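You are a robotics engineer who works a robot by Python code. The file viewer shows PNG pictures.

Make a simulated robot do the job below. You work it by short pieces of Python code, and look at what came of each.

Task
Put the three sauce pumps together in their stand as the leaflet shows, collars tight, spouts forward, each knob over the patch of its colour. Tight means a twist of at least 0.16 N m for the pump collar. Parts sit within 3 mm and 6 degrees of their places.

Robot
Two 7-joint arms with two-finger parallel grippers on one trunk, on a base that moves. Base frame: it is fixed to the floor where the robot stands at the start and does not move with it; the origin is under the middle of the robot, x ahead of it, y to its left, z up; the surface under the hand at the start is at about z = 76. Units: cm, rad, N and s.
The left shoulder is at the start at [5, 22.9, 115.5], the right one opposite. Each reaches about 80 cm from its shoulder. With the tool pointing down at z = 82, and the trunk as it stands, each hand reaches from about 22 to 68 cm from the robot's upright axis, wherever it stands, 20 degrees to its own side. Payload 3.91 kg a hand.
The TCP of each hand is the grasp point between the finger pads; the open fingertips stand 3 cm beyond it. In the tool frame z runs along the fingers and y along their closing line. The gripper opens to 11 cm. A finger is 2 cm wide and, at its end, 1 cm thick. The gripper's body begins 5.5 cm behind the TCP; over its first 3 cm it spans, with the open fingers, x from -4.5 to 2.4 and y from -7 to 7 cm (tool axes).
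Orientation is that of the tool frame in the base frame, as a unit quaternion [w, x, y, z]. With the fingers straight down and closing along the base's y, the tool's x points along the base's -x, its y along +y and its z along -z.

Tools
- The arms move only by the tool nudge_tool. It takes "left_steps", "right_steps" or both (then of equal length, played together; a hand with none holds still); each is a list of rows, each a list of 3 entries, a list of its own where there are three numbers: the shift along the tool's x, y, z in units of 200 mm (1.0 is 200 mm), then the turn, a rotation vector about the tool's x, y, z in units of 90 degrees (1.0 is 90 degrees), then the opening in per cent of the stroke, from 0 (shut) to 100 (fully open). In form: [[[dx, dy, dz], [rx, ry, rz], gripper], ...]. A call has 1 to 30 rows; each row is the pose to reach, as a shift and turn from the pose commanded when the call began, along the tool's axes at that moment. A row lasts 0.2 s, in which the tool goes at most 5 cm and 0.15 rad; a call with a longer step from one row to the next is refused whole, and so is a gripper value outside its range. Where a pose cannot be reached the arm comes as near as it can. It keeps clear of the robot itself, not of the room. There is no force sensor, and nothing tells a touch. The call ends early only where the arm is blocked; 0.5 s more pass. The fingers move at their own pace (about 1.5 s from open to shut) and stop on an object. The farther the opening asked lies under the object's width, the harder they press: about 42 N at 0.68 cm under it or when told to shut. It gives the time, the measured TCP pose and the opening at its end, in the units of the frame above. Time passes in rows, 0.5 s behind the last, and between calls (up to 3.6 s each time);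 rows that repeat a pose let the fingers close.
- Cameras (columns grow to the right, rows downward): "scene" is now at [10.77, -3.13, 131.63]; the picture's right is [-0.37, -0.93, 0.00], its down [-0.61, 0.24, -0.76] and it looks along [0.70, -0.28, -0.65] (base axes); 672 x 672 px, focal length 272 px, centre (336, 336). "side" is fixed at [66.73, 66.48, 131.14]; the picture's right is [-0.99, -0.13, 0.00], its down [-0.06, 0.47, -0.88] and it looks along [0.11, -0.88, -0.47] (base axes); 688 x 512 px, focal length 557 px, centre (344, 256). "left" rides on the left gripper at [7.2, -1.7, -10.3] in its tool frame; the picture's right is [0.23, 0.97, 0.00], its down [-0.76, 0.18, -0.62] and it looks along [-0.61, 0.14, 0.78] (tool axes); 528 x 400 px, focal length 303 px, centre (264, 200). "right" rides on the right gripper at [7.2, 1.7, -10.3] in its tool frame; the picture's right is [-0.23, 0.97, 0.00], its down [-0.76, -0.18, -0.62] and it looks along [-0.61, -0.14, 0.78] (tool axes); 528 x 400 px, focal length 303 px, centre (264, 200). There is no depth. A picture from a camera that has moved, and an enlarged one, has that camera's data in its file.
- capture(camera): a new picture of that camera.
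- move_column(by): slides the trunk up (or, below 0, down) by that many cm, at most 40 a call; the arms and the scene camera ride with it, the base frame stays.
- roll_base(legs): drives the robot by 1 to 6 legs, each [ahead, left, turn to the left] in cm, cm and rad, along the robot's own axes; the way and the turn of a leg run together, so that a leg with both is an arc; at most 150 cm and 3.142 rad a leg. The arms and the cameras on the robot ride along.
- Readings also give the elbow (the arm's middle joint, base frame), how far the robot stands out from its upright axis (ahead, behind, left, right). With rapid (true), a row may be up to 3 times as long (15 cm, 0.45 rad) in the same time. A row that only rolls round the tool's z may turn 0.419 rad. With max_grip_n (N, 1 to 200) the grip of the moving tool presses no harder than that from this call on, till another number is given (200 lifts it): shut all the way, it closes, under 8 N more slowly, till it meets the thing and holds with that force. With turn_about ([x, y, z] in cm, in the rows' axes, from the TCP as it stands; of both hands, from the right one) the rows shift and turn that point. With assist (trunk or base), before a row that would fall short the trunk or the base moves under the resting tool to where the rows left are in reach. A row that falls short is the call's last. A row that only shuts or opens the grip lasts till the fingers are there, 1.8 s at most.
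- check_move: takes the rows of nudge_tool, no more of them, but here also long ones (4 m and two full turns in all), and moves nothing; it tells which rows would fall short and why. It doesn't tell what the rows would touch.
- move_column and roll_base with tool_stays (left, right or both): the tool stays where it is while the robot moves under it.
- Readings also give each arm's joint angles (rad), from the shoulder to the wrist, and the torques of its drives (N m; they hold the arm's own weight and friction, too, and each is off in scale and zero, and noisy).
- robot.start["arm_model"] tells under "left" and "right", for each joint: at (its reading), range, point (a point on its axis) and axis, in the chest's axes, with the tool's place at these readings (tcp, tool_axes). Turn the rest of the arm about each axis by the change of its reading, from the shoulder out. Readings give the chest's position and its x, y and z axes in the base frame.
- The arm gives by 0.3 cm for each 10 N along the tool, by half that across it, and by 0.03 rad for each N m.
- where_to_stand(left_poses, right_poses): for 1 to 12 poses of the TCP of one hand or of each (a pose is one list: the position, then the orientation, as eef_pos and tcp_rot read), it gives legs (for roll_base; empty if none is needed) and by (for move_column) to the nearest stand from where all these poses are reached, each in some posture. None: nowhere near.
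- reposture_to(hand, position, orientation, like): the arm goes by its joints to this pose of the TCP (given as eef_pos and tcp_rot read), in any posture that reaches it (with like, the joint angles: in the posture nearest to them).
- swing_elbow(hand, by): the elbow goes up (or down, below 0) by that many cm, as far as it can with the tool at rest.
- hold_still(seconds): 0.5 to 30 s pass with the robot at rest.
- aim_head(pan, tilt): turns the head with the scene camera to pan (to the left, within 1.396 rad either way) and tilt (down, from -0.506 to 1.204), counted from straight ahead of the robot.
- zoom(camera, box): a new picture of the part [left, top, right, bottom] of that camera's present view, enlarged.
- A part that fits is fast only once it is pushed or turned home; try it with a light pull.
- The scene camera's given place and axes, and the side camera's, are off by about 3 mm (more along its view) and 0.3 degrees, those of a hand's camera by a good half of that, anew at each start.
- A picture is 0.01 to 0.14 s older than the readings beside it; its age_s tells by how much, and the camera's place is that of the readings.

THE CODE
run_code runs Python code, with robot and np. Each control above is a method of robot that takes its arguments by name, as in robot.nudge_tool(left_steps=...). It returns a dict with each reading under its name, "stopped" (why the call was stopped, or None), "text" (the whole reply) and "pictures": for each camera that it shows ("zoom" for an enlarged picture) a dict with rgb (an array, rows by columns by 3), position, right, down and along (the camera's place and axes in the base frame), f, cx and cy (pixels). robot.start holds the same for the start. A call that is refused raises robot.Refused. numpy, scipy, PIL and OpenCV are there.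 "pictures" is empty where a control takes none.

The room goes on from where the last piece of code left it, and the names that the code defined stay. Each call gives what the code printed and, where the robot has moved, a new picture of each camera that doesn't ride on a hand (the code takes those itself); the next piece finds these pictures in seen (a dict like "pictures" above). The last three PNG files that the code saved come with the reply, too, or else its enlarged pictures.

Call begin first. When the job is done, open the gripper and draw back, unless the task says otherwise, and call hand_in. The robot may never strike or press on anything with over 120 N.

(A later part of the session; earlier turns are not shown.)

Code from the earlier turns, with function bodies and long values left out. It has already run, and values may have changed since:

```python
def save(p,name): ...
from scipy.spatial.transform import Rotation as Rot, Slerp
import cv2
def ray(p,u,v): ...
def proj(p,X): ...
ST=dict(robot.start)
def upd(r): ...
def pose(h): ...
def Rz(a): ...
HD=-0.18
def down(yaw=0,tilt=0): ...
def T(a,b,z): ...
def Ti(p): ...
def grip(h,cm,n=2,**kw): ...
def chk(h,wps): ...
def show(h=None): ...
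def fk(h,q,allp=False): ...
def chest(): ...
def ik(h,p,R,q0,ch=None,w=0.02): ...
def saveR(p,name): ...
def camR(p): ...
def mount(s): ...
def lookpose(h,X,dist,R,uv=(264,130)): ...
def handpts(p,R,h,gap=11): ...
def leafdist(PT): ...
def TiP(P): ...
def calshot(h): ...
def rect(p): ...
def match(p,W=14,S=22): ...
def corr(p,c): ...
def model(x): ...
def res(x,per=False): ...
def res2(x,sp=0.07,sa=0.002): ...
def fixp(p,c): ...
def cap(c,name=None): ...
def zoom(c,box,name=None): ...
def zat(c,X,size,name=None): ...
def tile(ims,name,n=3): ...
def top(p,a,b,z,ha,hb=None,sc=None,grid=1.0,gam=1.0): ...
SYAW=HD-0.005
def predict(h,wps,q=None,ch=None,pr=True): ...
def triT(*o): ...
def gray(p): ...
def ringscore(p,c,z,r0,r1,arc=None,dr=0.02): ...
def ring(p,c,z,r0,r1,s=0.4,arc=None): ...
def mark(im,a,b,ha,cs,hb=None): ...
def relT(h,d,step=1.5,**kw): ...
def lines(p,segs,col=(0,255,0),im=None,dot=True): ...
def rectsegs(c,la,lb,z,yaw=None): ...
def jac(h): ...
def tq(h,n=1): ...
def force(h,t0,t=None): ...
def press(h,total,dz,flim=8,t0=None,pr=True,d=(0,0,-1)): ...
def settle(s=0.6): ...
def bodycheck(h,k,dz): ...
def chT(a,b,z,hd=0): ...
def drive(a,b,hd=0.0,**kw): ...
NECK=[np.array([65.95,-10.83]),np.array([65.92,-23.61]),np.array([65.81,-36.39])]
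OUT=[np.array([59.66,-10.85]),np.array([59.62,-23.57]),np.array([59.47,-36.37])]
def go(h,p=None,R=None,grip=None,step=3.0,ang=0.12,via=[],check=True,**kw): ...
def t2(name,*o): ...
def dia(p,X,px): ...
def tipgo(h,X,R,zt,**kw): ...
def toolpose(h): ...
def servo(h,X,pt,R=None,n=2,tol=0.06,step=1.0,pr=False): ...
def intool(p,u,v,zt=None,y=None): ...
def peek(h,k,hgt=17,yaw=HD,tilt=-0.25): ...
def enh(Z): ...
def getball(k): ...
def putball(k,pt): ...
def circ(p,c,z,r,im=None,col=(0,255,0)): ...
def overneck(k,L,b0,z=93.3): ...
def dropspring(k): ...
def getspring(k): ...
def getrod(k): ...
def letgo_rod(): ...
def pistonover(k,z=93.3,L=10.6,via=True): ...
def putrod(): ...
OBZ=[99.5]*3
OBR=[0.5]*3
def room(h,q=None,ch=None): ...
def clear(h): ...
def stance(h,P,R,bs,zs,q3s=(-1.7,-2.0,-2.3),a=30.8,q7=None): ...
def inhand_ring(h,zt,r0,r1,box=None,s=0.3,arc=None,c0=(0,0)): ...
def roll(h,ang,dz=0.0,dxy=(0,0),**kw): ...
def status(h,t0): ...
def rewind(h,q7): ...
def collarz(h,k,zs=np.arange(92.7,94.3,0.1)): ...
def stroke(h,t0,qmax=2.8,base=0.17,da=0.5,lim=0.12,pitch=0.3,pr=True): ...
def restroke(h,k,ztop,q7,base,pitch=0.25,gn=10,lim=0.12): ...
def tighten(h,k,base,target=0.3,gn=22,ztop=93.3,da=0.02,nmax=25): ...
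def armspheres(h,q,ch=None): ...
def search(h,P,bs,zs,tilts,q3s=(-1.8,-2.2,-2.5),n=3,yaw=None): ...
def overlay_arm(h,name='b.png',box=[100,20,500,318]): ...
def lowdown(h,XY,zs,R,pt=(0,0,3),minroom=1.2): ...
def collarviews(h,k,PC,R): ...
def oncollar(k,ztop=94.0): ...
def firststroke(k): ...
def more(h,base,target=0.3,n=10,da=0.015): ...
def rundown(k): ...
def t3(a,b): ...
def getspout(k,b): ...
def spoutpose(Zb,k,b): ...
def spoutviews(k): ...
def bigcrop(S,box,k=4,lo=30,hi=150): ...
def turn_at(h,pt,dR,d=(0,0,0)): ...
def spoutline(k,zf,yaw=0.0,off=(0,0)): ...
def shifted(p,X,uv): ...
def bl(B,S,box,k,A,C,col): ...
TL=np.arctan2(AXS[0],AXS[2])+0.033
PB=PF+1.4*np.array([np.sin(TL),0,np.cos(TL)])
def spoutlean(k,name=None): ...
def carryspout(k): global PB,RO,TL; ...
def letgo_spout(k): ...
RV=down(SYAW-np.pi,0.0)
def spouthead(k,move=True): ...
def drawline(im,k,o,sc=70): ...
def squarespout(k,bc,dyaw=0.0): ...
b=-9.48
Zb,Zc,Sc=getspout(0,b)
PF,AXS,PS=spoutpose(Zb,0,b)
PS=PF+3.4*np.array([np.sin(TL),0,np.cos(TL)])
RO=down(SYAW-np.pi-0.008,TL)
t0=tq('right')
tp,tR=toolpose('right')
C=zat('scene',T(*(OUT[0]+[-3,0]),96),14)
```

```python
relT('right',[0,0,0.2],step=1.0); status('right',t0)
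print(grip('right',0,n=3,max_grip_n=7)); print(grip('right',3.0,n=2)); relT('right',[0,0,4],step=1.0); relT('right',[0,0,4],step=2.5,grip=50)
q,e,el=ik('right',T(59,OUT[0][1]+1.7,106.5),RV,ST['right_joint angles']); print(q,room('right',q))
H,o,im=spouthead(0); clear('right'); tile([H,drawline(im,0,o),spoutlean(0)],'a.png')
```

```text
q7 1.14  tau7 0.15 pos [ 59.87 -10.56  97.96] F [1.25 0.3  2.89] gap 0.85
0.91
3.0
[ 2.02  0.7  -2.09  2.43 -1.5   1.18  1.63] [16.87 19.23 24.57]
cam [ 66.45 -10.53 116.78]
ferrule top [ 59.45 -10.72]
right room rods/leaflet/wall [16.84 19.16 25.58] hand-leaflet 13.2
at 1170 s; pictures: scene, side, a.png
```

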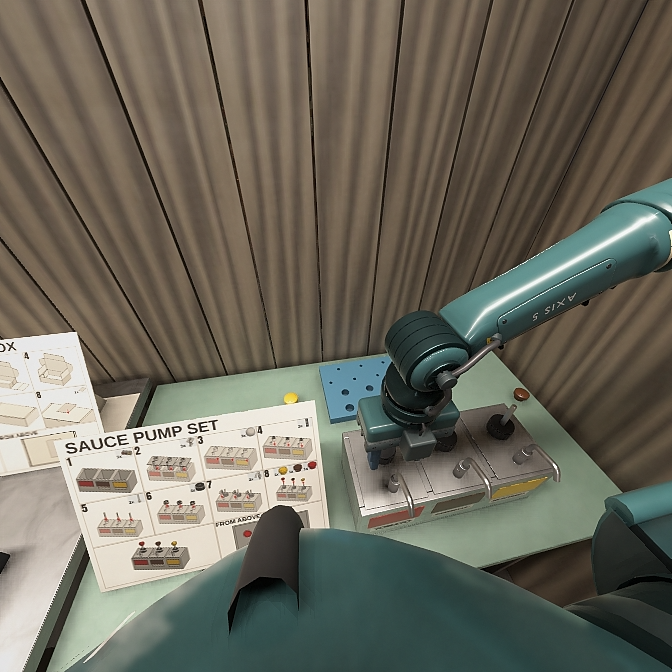

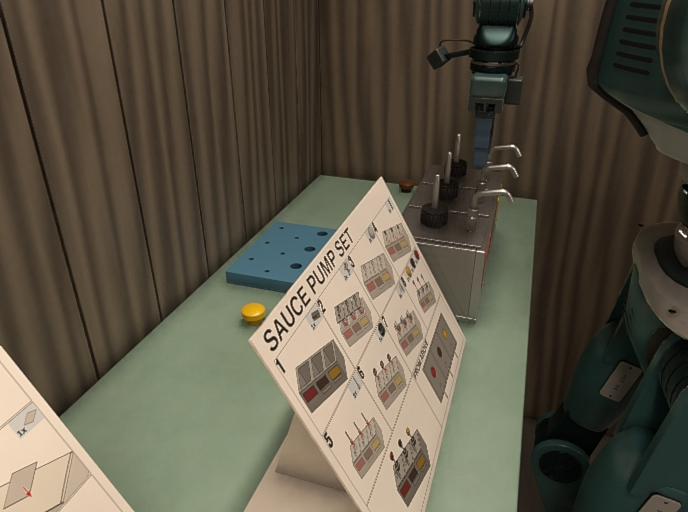

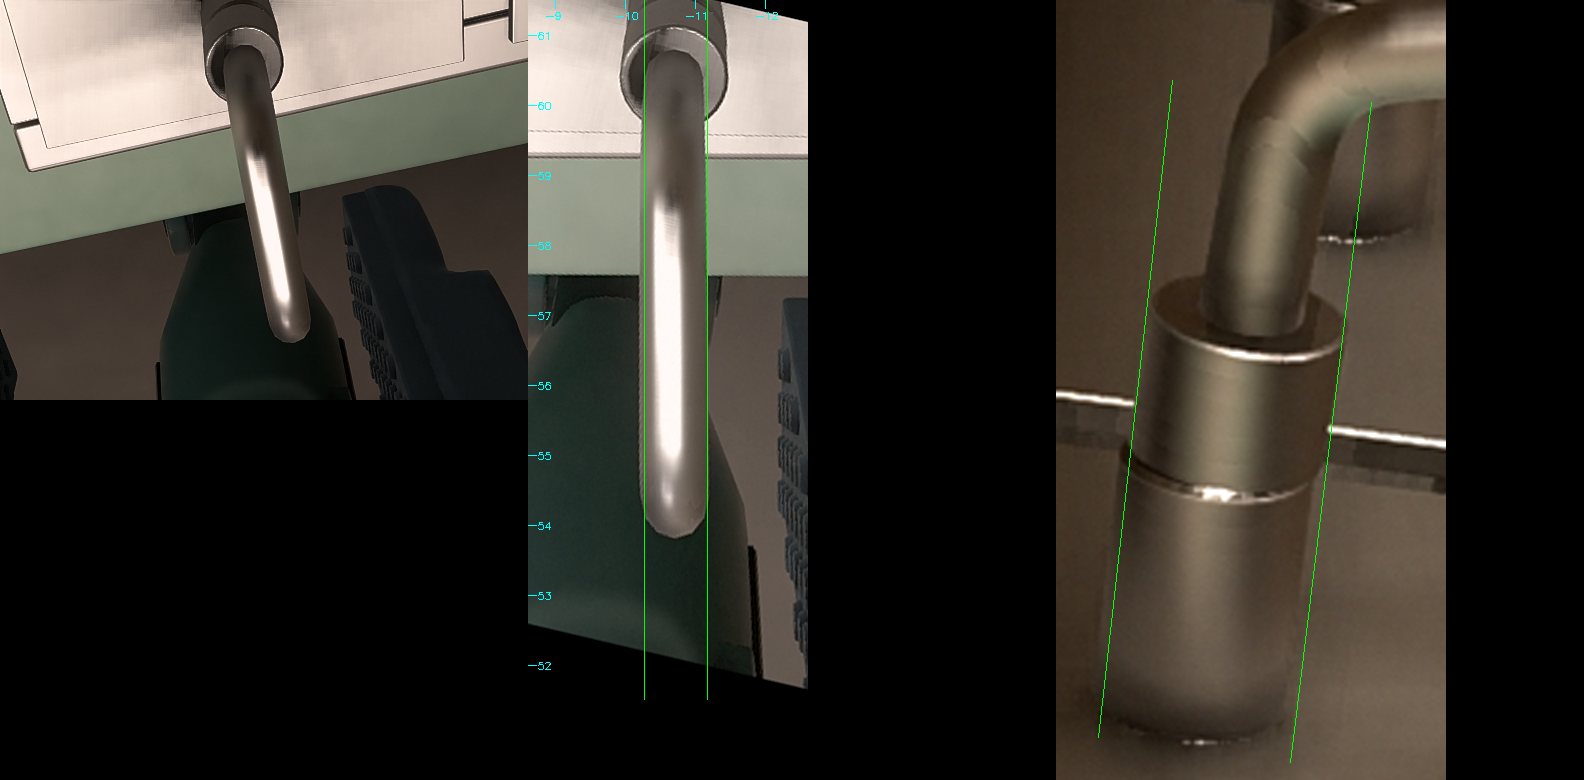

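```python
KN={'red':np.array([83.9,11.75]),'yellow':np.array([92.68,6.45]),'brown':np.array([80.6,-62.6])}
Y=zat('side',T(*KN['yellow'],77),8); Bs=zat('side',T(*KN['brown'],77),8); Bc=zat('scene',T(*KN['brown'],77),8); Yc=zat('scene',T(*KN['yellow'],77),8)
tile([Y,Bs,Yc,Bc],'a.png',n=2)
print('yellow right'); search('right',[*KN['yellow'],76.5],[5,10,15,20],[113,116,120],[(0.1,0.3),(0.25,0.3),(0.25,0.6),(0.35,0.5),(0.15,0.8),(0,0)],n=6)
print(OBZ,OBR)
```

```text
yellow right
  tilt,az (0.35, 0.5) b 5 z 113 q [ 1.54 -0.02 -2.2   0.9  -1.33  0.75 -2.71] room [ 4.63  3.66 44.1 ] elbow [ 66.6  -15.56 110.82]
  tilt,az (0.25, 0.6) b 10 z 113 q [ 1.48  0.09 -2.02  0.87 -1.38  0.92 -2.97] room [ 3.36  3.64 47.29] elbow [ 66.52 -14.01 109.3 ]
  tilt,az (0.25, 0.3) b 10 z 113 q [ 1.56  0.03 -2.21  0.89 -1.28  0.86 -2.61] room [ 5.07  2.43 49.1 ] elbow [ 66.71 -12.17 111.34]
  tilt,az (0.1, 0.3) b 20 z 116 q [ 1.53  0.09 -2.41  0.74 -0.93  0.91 -2.96] room [ 8.3   1.55 56.8 ] elbow [ 66.61  -4.5  113.31]
  tilt,az (0, 0) b 20 z 113 q [ 1.54  0.03 -2.44  0.59 -0.81  1.11 -2.76] room [ 6.93  0.18 58.81] elbow [ 66.67  -2.49 110.63]
[99.5, 99.5, 99.5] [0.5, 0.5, 0.5]
at 1170 s; pictures: a.png
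```

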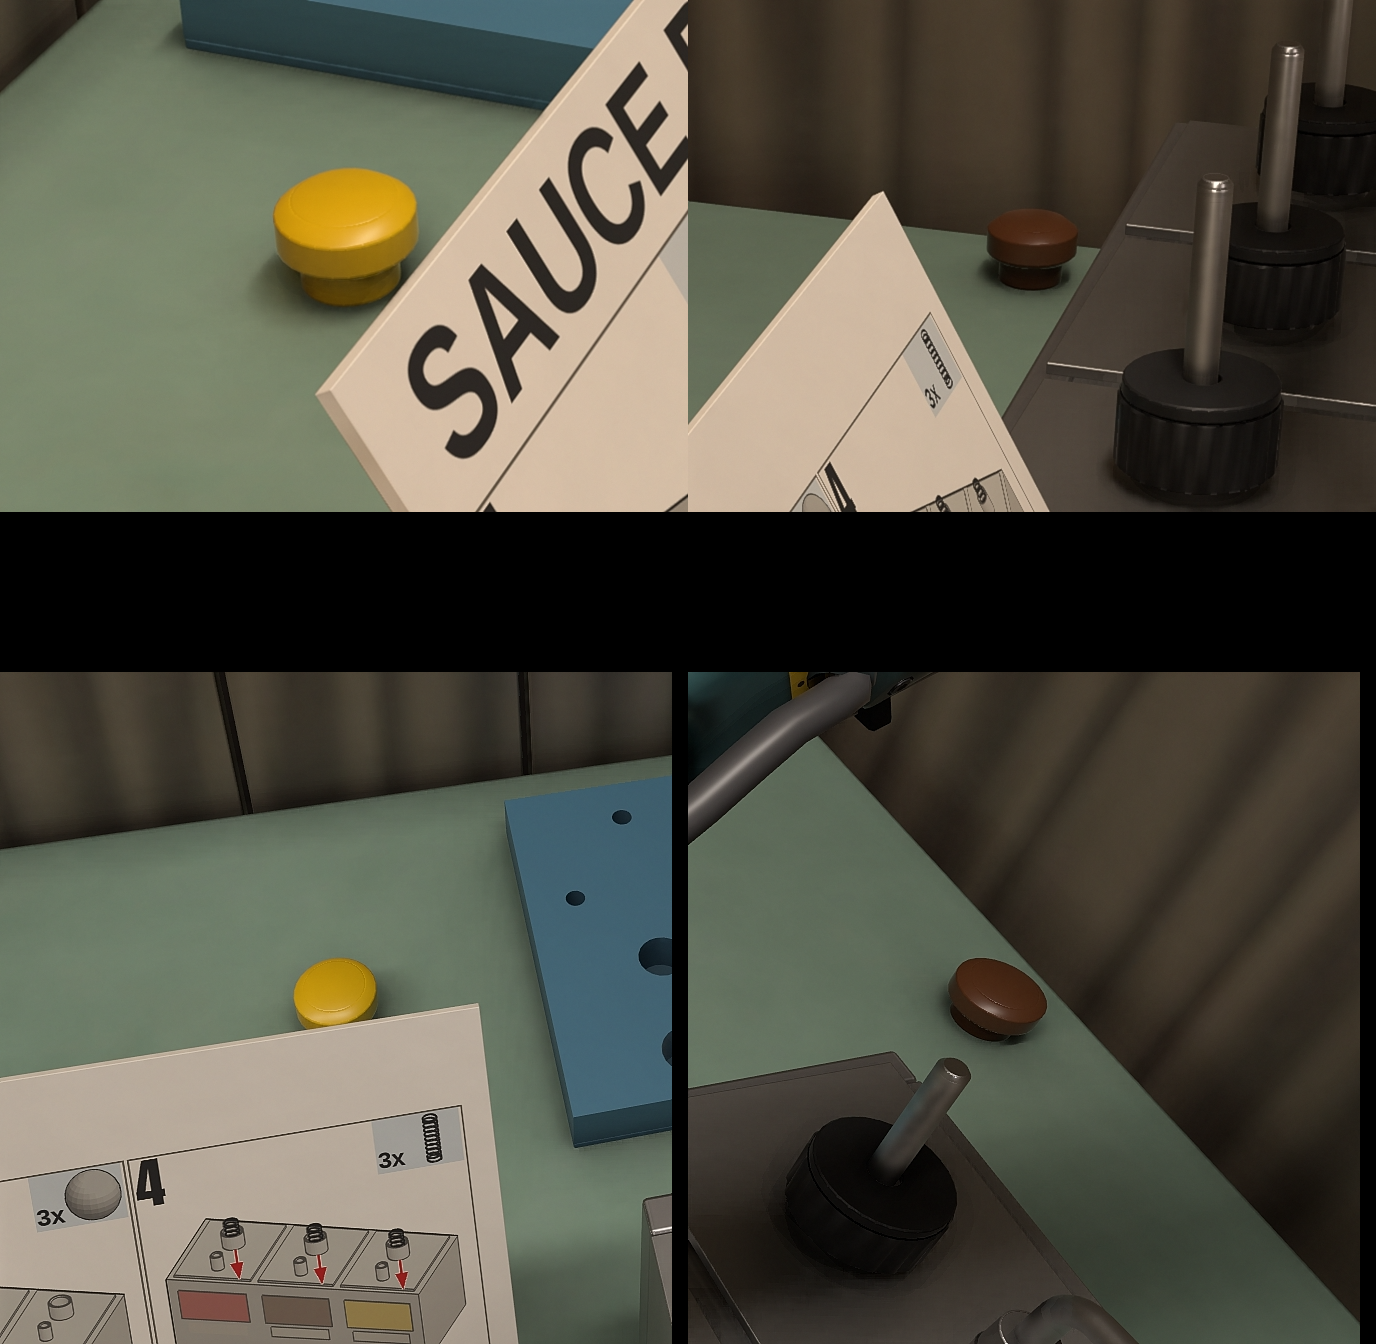

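```python
SP=np.array([[a,OUT[k][1],97.7] for k in range(3) for a in np.arange(53.5,60,1.0)])
def room(h,q=None,ch=None):
    A,r=armspheres(h,ST[h+'_joint angles'] if q is None else q,ch)
    rod=min((np.sqrt(np.maximum(0,np.linalg.norm(A[:,:2]-NECK[k],axis=1)-OBR[k])**2+np.maximum(0,A[:,2]-OBZ[k])**2)-r).min() for k in range(3))
    sp=(np.linalg.norm(A[:,None]-SP[None],axis=2).min(1)-r-0.6).min()
    return np.array([min(rod,sp),(leafdist(A)-r).min(),(A[:,1]-r).min()+68])
S=cap('side')
for bb in (0,5,10,15):
    o,d=ray(S,587,75); o=Ti(o); d=Ti(d); print('chest front',o+d*(bb-o[1])/d[1])
print(robot.start['arm_model']['right']['range'])
search('right',[*KN['yellow'],76.7],[5.1,8],[113,115,117],[(0.3,0.5),(0.35,0.5),(0.35,0.65),(0.45,0.5),(0.45,0.7)],q3s=(-2.0,-2.2,-2.4),n=6)
```

```text
chest front [ 46.73   0.   118.54]
chest front [ 47.18   5.   119.35]
chest front [ 47.64  10.   120.17]
chest front [ 48.09  15.   120.98]
[[-1.15192, 2.96706], [-0.40143, 2.56563], [-2.56563, 2.56563], [0.03491, 2.51327], [-2.86234, 2.86234], [-2.00713, 2.00713], [-3.00197, 3.00197]]
  tilt,az (0.45, 0.7) b 5.1 z 113 q [ 1.58  0.04 -2.27  1.01 -1.25  0.56 -2.93] room [ 5.16  5.1  43.78] elbow [ 66.75 -17.52 112.01]
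  tilt,az (0.35, 0.65) b 5.1 z 113 q [ 1.52  0.01 -2.15  0.88 -1.3   0.76 -2.94] room [ 4.49  4.56 44.2 ] elbow [ 66.62 -16.37 110.33]
  tilt,az (0.45, 0.5) b 8 z 113 q [ 1.52  0.15 -2.1   1.11 -1.64  0.68 -2.54] room [ 4.    4.04 43.33] elbow [ 66.51 -17.97 110.44]
  tilt,az (0.35, 0.5) b 8 z 113 q [ 1.5   0.1  -2.06  0.99 -1.51  0.8  -2.7 ] room [ 4.09  3.9  45.  ] elbow [ 66.58 -16.3  109.93]
  tilt,az (0.3, 0.5) b 8 z 113 q [ 1.49  0.07 -2.04  0.91 -1.45  0.86 -2.77] room [ 3.73  3.68 46.03] elbow [ 66.58 -15.27 109.6 ]
at 1170 s; pictures: none, as the robot has not moved
```

```python
def pathroom(h,P,R,n=8):
    p0,R0=pose(h); q=np.array(ST[h+'_joint angles']); rv=Rot.from_matrix(R@R0.T).as_rotvec(); out=[]
    for s in np.linspace(0,1,n+1)[1:]:
        Rs=Rot.from_rotvec(rv*s).as_matrix()@R0; ps=p0+(P-p0)*s; q,e,el=ik(h,ps,Rs,q)
        out.append(np.r_[room(h,q),leafdist(TiP(handpts(ps,Rs,h,ST[h+'_finger_gap']))).min()])
    return np.min(out,0),q
def safego(h,X,R,pt=(0,0,3),minroom=2.0,**kw):
    P=T(*X)-R@np.array(pt); m,q=pathroom(h,P,R); print('to',np.round(X,1),'room',m,'q',q)
    if m.min()<minroom: raise RuntimeError('too little room')
    return go(h,P,R,**kw)
go('right',T(64,-17,111),down(SYAW-np.pi,0.3),step=2.5,grip=27)
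go('right',T(76,-20,111),down(HD-1.8,0.3))
upd(robot.move_column(by=114.5-ST['chest position'][2],tool_stays='right')); clear('right')
go('right',T(82,-16,109),down(HD-0.6,0.3)); RK=down(HD+0.5,0.35)
safego('right',[91,-8,100],down(HD+0.1,0.35),grip=60); upd(robot.swing_elbow(hand='right',by=5)); show('right')
safego('right',[92,4,93],RK); show('right'); clear('right')
Z=zat('right',T(*KN['yellow'],77.5),12); save(Z,'a.png')
```

```text
right room rods/leaflet/wall [18.4  23.07 25.06] hand-leaflet 17.4
to [ 91  -8 100] room [16.15 16.03 25.81  9.32] q [ 1.87  0.49 -1.84  1.42 -1.55  1.25 -2.3 ]
right p [ 87.08 -23.88 102.92] T [ 89.95  -7.9  102.92] yaw -0.080 z-axis [ 0.34 -0.03 -0.94] gap 6.58 q [2.056, 0.414, -2.128, 1.422, -1.335, 1.072, -2.321] elbow T [ 62.19 -28.82 127.12]
base [31.6, -0.59, -0.176] chest [31.23, -0.78, 114.6] out [61.4, 29.5, 51.9, 41.2] t 1182.3
to [92  4 93] room [15.32 11.19 33.29  4.97] q [ 1.82  0.16 -2.05  1.19 -1.33  0.97 -2.66]
right p [ 90.26 -12.85  95.9 ] T [91.1   3.52 95.9 ] yaw 0.320 z-axis [ 0.32  0.12 -0.94] gap 6.58 q [1.826, 0.166, -2.044, 1.183, -1.314, 0.963, -2.672] elbow T [ 65.88 -21.21 121.37]
base [31.6, -0.6, -0.176] chest [31.23, -0.8, 114.56] out [64.0, 29.5, 51.9, 33.6] t 1183.8
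right room rods/leaflet/wall [15.33 11.37 39.89] hand-leaflet 5.1
at 1184 s; pictures: scene, side, a.png
```

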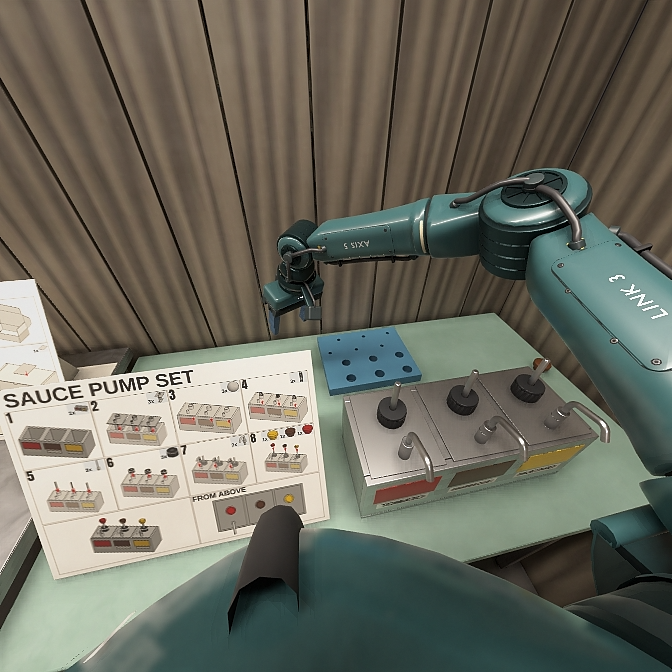

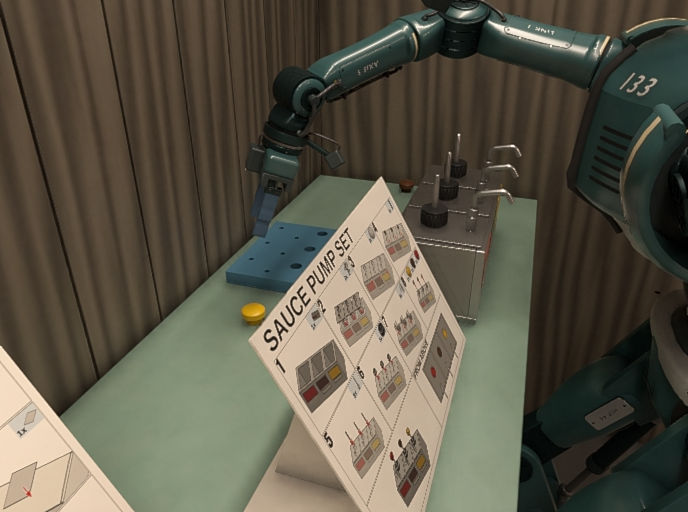

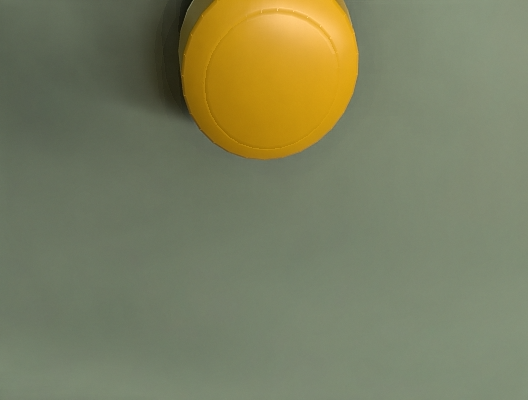

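```python
safego('right',[92.6,6.2,87],RK,step=2); safego('right',[92.9,6.55,82],RK,step=1.5); settle(); clear('right'); show('right')
H=zat('right',T(*KN['yellow'],77.5),8); S=zat('side',T(*KN['yellow'],77.5),8)
def knobmask(p,col):
    a=p['rgb'].astype(float); r,g,b_=a[...,0],a[...,1],a[...,2]
    if col=='yellow': m=(r>1.6*b_+10)&(r>g*1.1)
    elif col=='red': m=(r>1.8*g)&(r>1.8*b_)
    else: m=(r>1.35*g)&(r>1.5*b_)
    return m
def knobmodel(c,z0=76.0,D=None):
    rh,rs,z1,z2,z3,r3=D if D is not None else KD
    t=np.linspace(0,2*np.pi,48,endpoint=False); R_=lambda r,z:np.stack([c[0]+r*np.cos(t),c[1]+r*np.sin(t),np.full_like(t,z0+z)],1)@Rz(HD).T
    return [R_(rs,0),R_(rs,z1),R_(rh,z1),R_(rh,z2),R_(r3,z3)]
KD=[1.95,1.35,1.3,2.2,2.6,1.5]
def drawknob(p,c,z0=76.0):
    im=p['rgb'].astype(np.uint8).copy()
    for Rg in knobmodel(c,z0)[::1]:
        for u,v in proj(p,Rg): cv2.circle(im,(int(u),int(v)),1,(0,0,255),-1)
    return im
tile([H,S,drawknob(H,KN['yellow']),drawknob(S,KN['yellow'])],'a.png',n=2)
```

```text
to [92.6  6.2 87. ] room [11.57  7.54 40.29  4.71] q [ 1.7   0.06 -2.09  1.06 -1.36  0.89 -2.66]
to [92.9  6.6 82. ] room [ 8.19  5.14 42.88  6.59] q [ 1.59  0.02 -2.1   0.97 -1.4   0.83 -2.68]
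right room rods/leaflet/wall [ 8.14  5.17 43.92] hand-leaflet 9.3
right p [ 91.84 -10.58  84.7 ] T [92.25  6.03 84.7 ] yaw 0.318 z-axis [ 0.33  0.1  -0.94] gap 6.58 q [1.588, 0.019, -2.096, 0.956, -1.405, 0.845, -2.684] elbow T [ 67.17 -16.72 114.03]
base [31.6, -0.59, -0.176] chest [31.24, -0.79, 114.56] out [65.0, 29.5, 51.9, 29.5] t 1187.4
at 1187 s; pictures: scene, side, a.png
```

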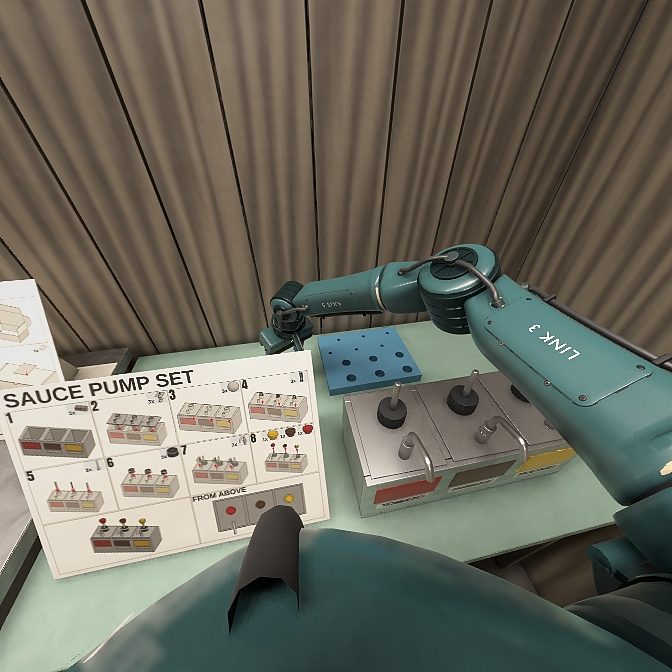

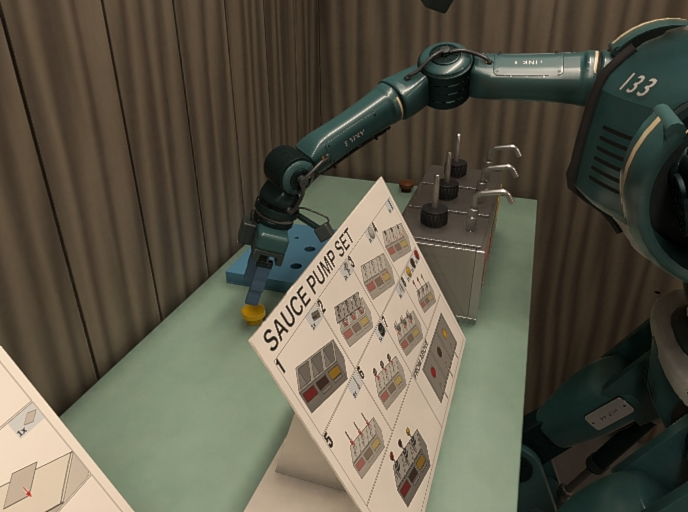

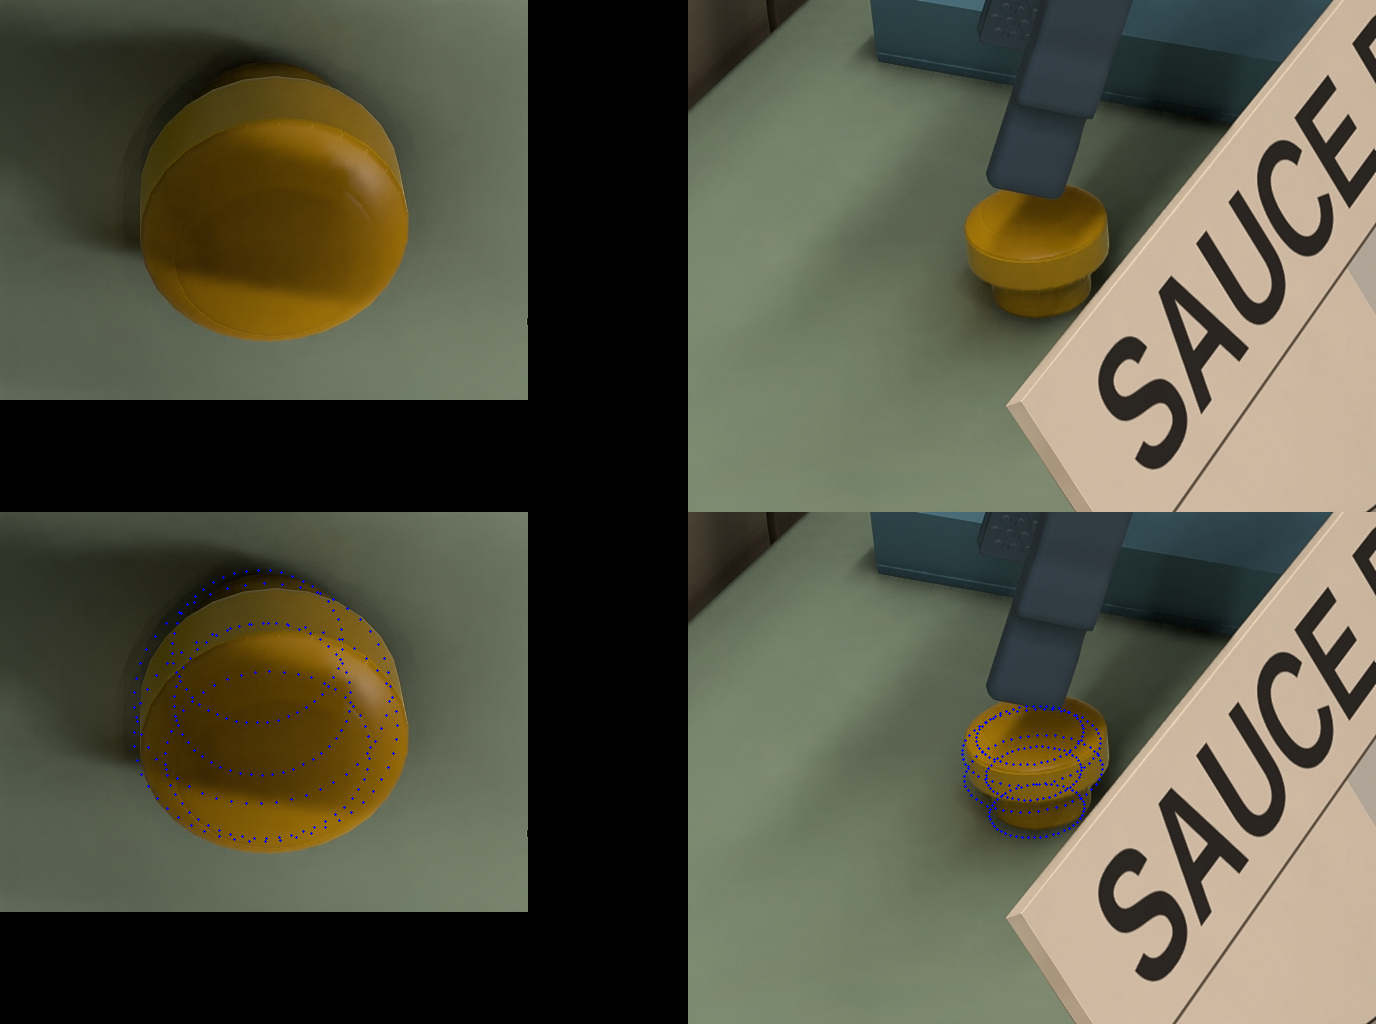

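```python
from scipy.optimize import least_squares
def contourpts(p,col):
    m=knobmask(p,col).astype(np.uint8); m=cv2.morphologyEx(m,cv2.MORPH_OPEN,np.ones((3,3),np.uint8))
    cs,_=cv2.findContours(m,cv2.RETR_EXTERNAL,cv2.CHAIN_APPROX_NONE); c=max(cs,key=cv2.contourArea)[:,0].astype(float)+.5
    return c[::3]
def hulldist(P,pts):
    h=cv2.convexHull(P.astype(np.float32)); return np.array([-cv2.pointPolygonTest(h,(float(x),float(y)),True) for x,y in pts])
def knobres(p,pts,rings):
    uv=[proj(p,r) for r in rings]
    return np.minimum(hulldist(np.vstack(uv[:2]),pts),hulldist(np.vstack(uv[2:]),pts))+0.5
cH=contourpts(H,'yellow'); cS=contourpts(Y,'yellow'); cC=contourpts(Yc,'yellow')
def f(x):
    D=[x[2],x[3],x[4],x[5],x[6],1.45]
    return np.r_[knobres(H,cH,knobmodel(x[:2],76,D))/2,knobres(Y,cS,knobmodel(x[7:9],76,D))]
r=least_squares(f,[92.7,6.6,2.0,1.35,1.3,2.3,2.7,92.55,6.2],loss='soft_l1',diff_step=None,x_scale=0.1,jac='2-point',method='trf') if False else None
def fit(f,x0,h=0.01,**kw):
    def J(x):
        f0=f(x); return np.stack([(f(x+h*e)-f0)/h for e in np.eye(len(x))],1)
    return least_squares(f,np.array(x0,float),jac=J,loss='soft_l1',**kw)
r=fit(f,[92.7,6.6,2.0,1.35,1.3,2.3,2.7,92.55,6.2]); print(r.x,np.abs(r.fun).mean())
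KD=[*r.x[2:7],1.45]
tile([drawknob(H,r.x[:2]),drawknob(Y,r.x[7:9])],'a.png',n=2)
```

```text
[92.74  6.6   1.99  1.4   1.32  2.34  2.84 92.74  6.01] 0.45092927792491444
at 1187 s; pictures: a.png
```

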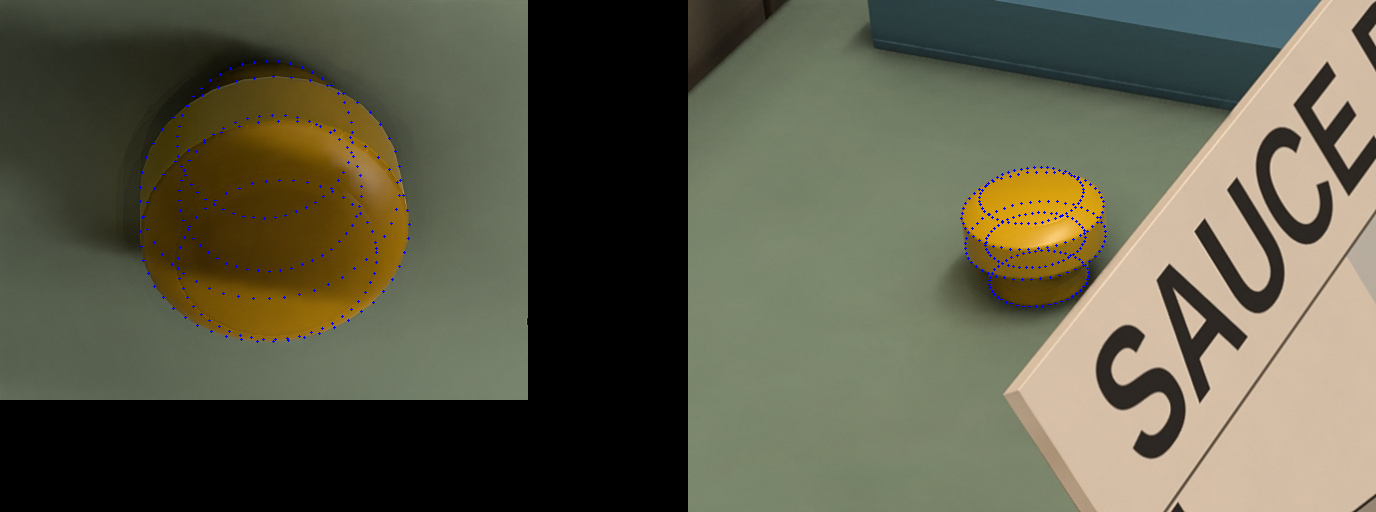

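```python
KN['yellow']=r.x[:2].copy(); PG=np.array([0,0,2.0])
safego('right',[*KN['yellow'],80.3],RK,pt=PG,step=1.5,minroom=2.5); print(servo('right',[*KN['yellow'],79.6],PG,RK,n=2)); clear('right')
m,q=pathroom('right',T(*KN['yellow'],77.85)-RK@PG,RK); print(m); assert m.min()>2.3
print(servo('right',[*KN['yellow'],77.85],PG,RK,n=3)); clear('right')
Za=zoom('right',[150,50,378,223]); Sa=zat('side',T(*KN['yellow'],77.5),8)
print('gap',grip('right',0,n=3,max_grip_n=35)); settle(); Zb=zoom('right',[150,50,378,223]); Sb=zat('side',T(*KN['yellow'],77.5),8)
tile([Za,Zb,Sa,Sb],'a.png',n=2)
```

```text
to [92.7  6.6 80.3] room [ 6.29  4.15 43.92  9.4 ] q [ 1.53 -0.01 -2.1   0.9  -1.41  0.81 -2.7 ]
[-0.12  0.02  0.04]
right room rods/leaflet/wall [ 5.87  3.99 43.92] hand-leaflet 10.7
[ 4.39  3.62 43.92 10.78]
[-0.06 -0.05 -0.02]
right room rods/leaflet/wall [ 4.44  3.66 43.91] hand-leaflet 11.5
gap 3.8
at 1193 s; pictures: scene, side, a.png
```

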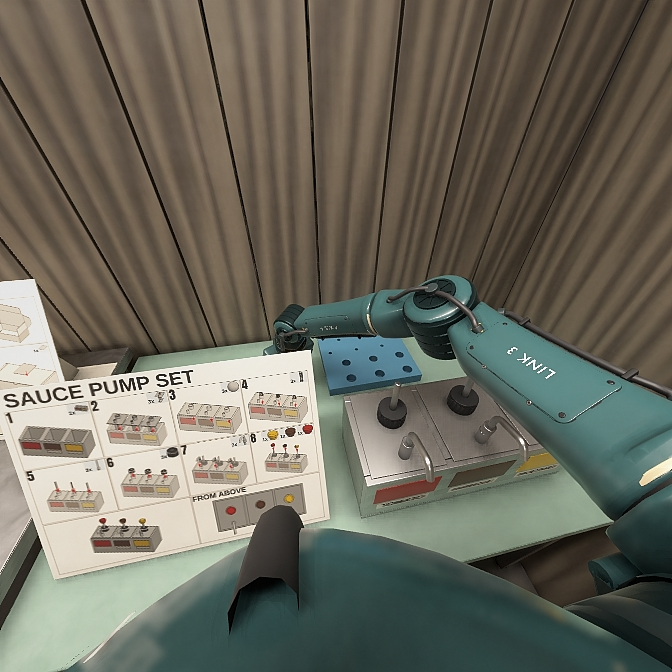

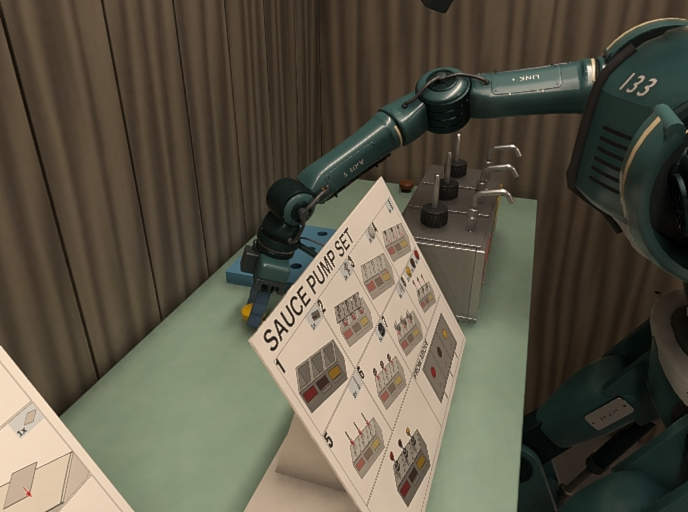

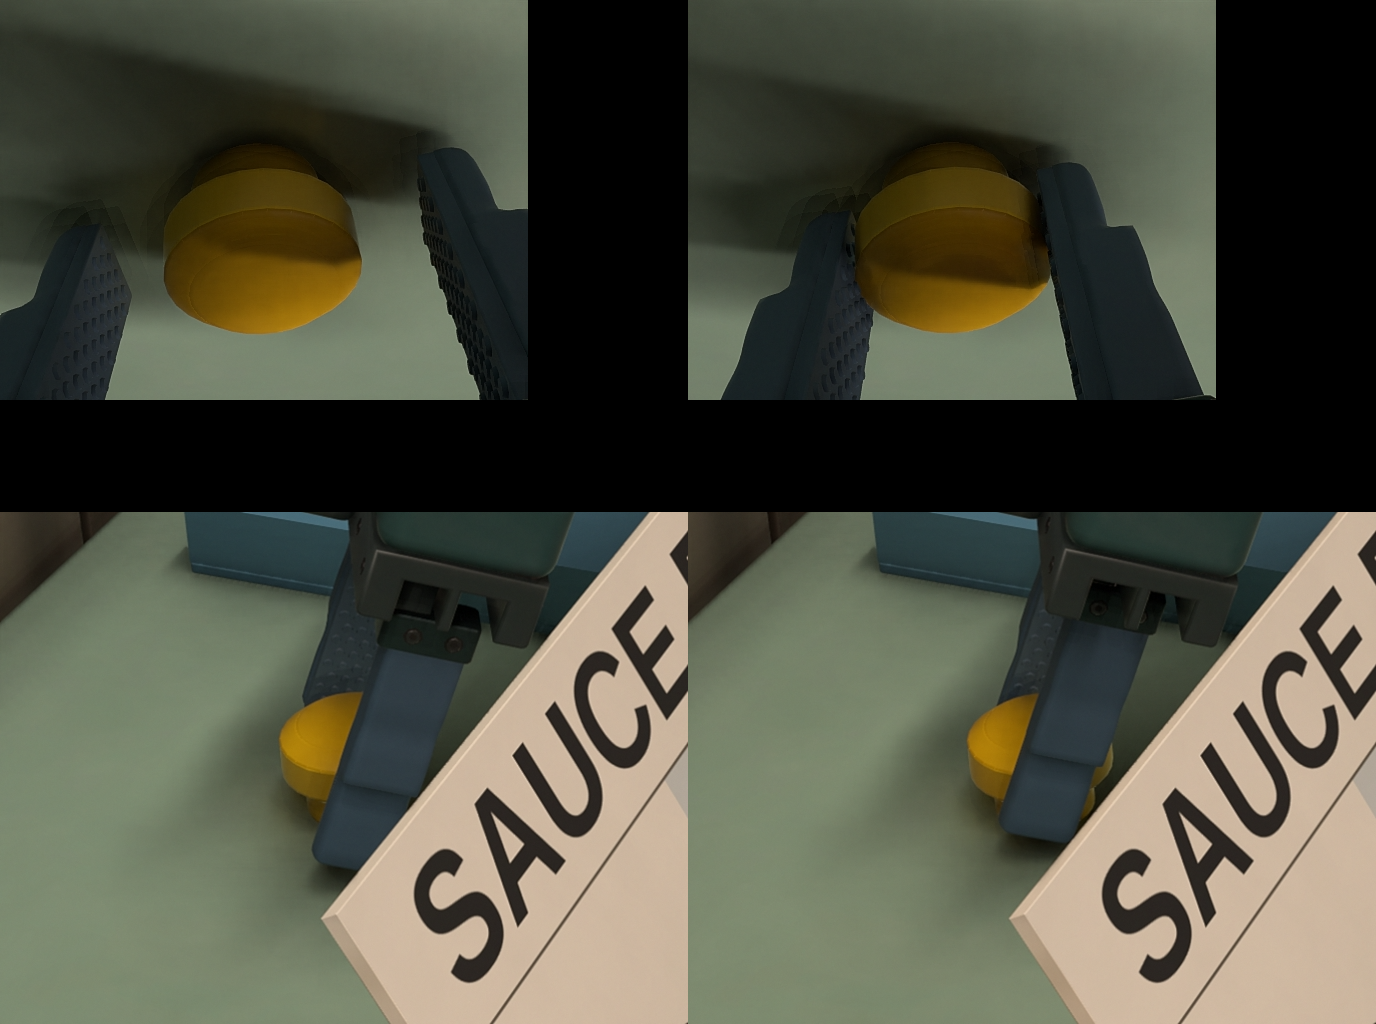

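```python
def knobinhand(Z,col,c0):
    pts=contourpts(Z,col); r=fit(lambda x:knobres(Z,pts,knobmodel(x,76)),c0); tp,tR=Z['tool']
    PK=tR.T@(T(*r.x,76)-tp); ax=tR.T@np.array([0,0,-1.]); print('centre',r.x,'res',np.median(np.abs(r.fun)),'bottom in tool',PK,'axis',ax); return PK,ax,r.x
PK,AK,c=knobinhand(Zb,'yellow',KN['yellow'])
safego('right',[92.9,6.55,82],RK,step=1.0); safego('right',[92.6,6.2,87],RK,step=2); safego('right',[92,4,93],RK,step=2); safego('right',[91,-8,102],down(HD+0.1,0.35))
settle(); Zc=zoom('right',[150,50,378,223]); print(ST['right_finger_gap']); tile([drawknob(Zb,c),Zc],'a.png')
```

```text
centre [92.77  6.6 ] res 1.1270923235071542 bottom in tool [0.55 0.01 3.76] axis [0.35 0.   0.94]
to [92.9  6.6 82. ] room [ 4.99  3.86 43.92  9.  ] q [ 1.59  0.03 -2.09  0.97 -1.42  0.84 -2.68]
to [92.6  6.2 87. ] room [ 8.38  5.21 42.81  6.36] q [ 1.69  0.07 -2.06  1.06 -1.38  0.9  -2.66]
to [92  4 93] room [12.08  8.21 40.07  4.71] q [ 1.83  0.16 -2.05  1.19 -1.32  0.97 -2.67]
to [ 91  -8 102] room [15.86 11.44 32.34  5.42] q [ 2.08  0.42 -2.1   1.4  -1.3   1.12 -2.35]
3.8
at 1199 s; pictures: scene, side, a.png
```

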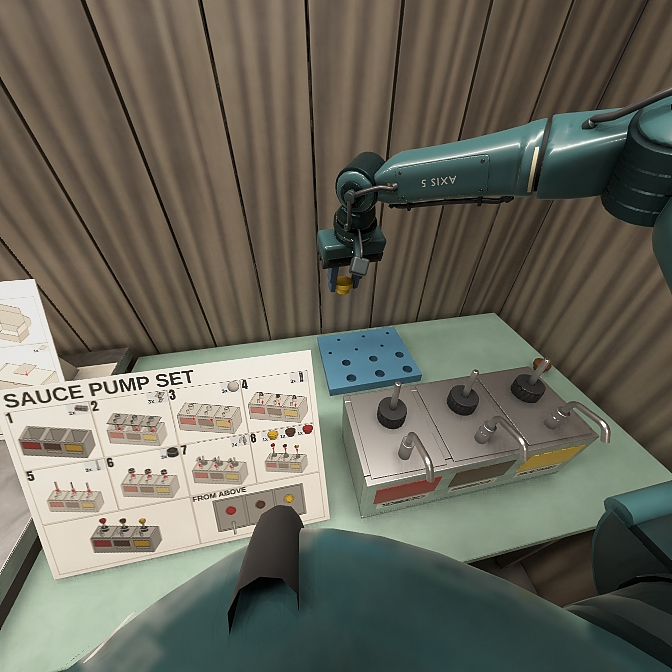

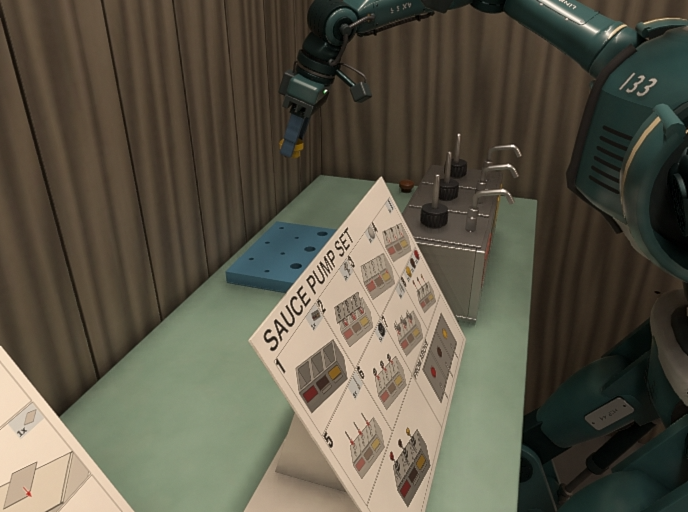

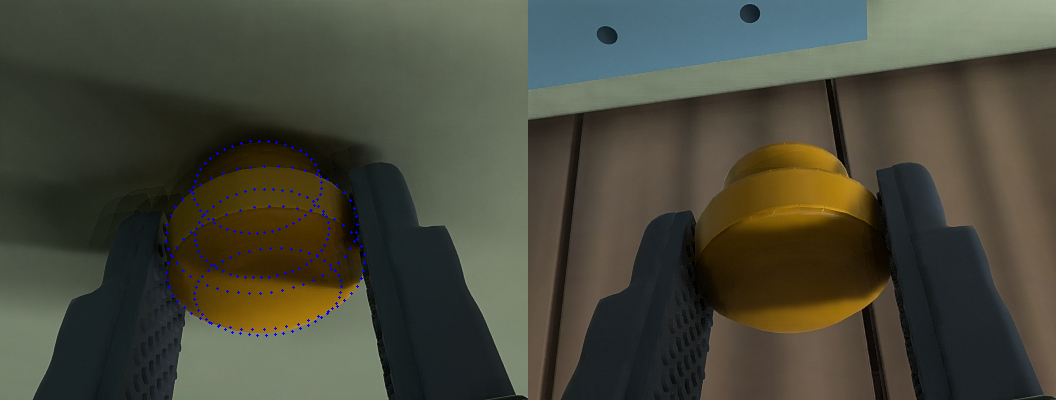

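```python
TK=np.arctan2(AK[0],AK[2]); RQ=down(HD,TK); print(TK,RQ@AK)
safego('right',[82,-24,107],RQ)
upd(robot.move_column(by=124-ST['chest position'][2],tool_stays='right'))
safego('right',[65.8,-36.4,104],RQ,pt=PK); settle(); show('right'); clear('right')
H=zat('right',T(65.8,-36.4,99.5),6); S=zat('side',T(65.8,-36.4,101),8); C=zat('scene',T(65.8,-36.4,101),8)
tile([H,S,cap('right'),C],'a.png',n=2)
```

```text
0.35390845110405034 [ 0.  0. -1.]
to [ 82 -24 107] room [18.04 17.95 19.29 11.63] q [ 2.38  0.94 -2.21  1.8  -1.36  1.26 -2.4 ]
to [ 65.8 -36.4 104. ] room [16.71 28.4  12.21 22.77] q [ 2.36  1.85 -2.17  2.28 -1.78  1.51 -2.67]
right p [ 57.4  -47.37 107.71] T [ 64.95 -36.33 107.71] yaw -0.181 z-axis [ 0.34 -0.06 -0.94] gap 3.8 q [2.222, 1.829, -2.065, 2.279, -1.761, 1.466, -2.66] elbow T [ 31.57 -48.36 119.58]
base [31.6, -0.59, -0.176] chest [31.31, -0.72, 124.13] out [46.4, 29.5, 51.9, 59.7] t 1205.7
right room rods/leaflet/wall [16.92 38.51 12.88] hand-leaflet 33.1
at 1206 s; pictures: scene, side, a.png
```

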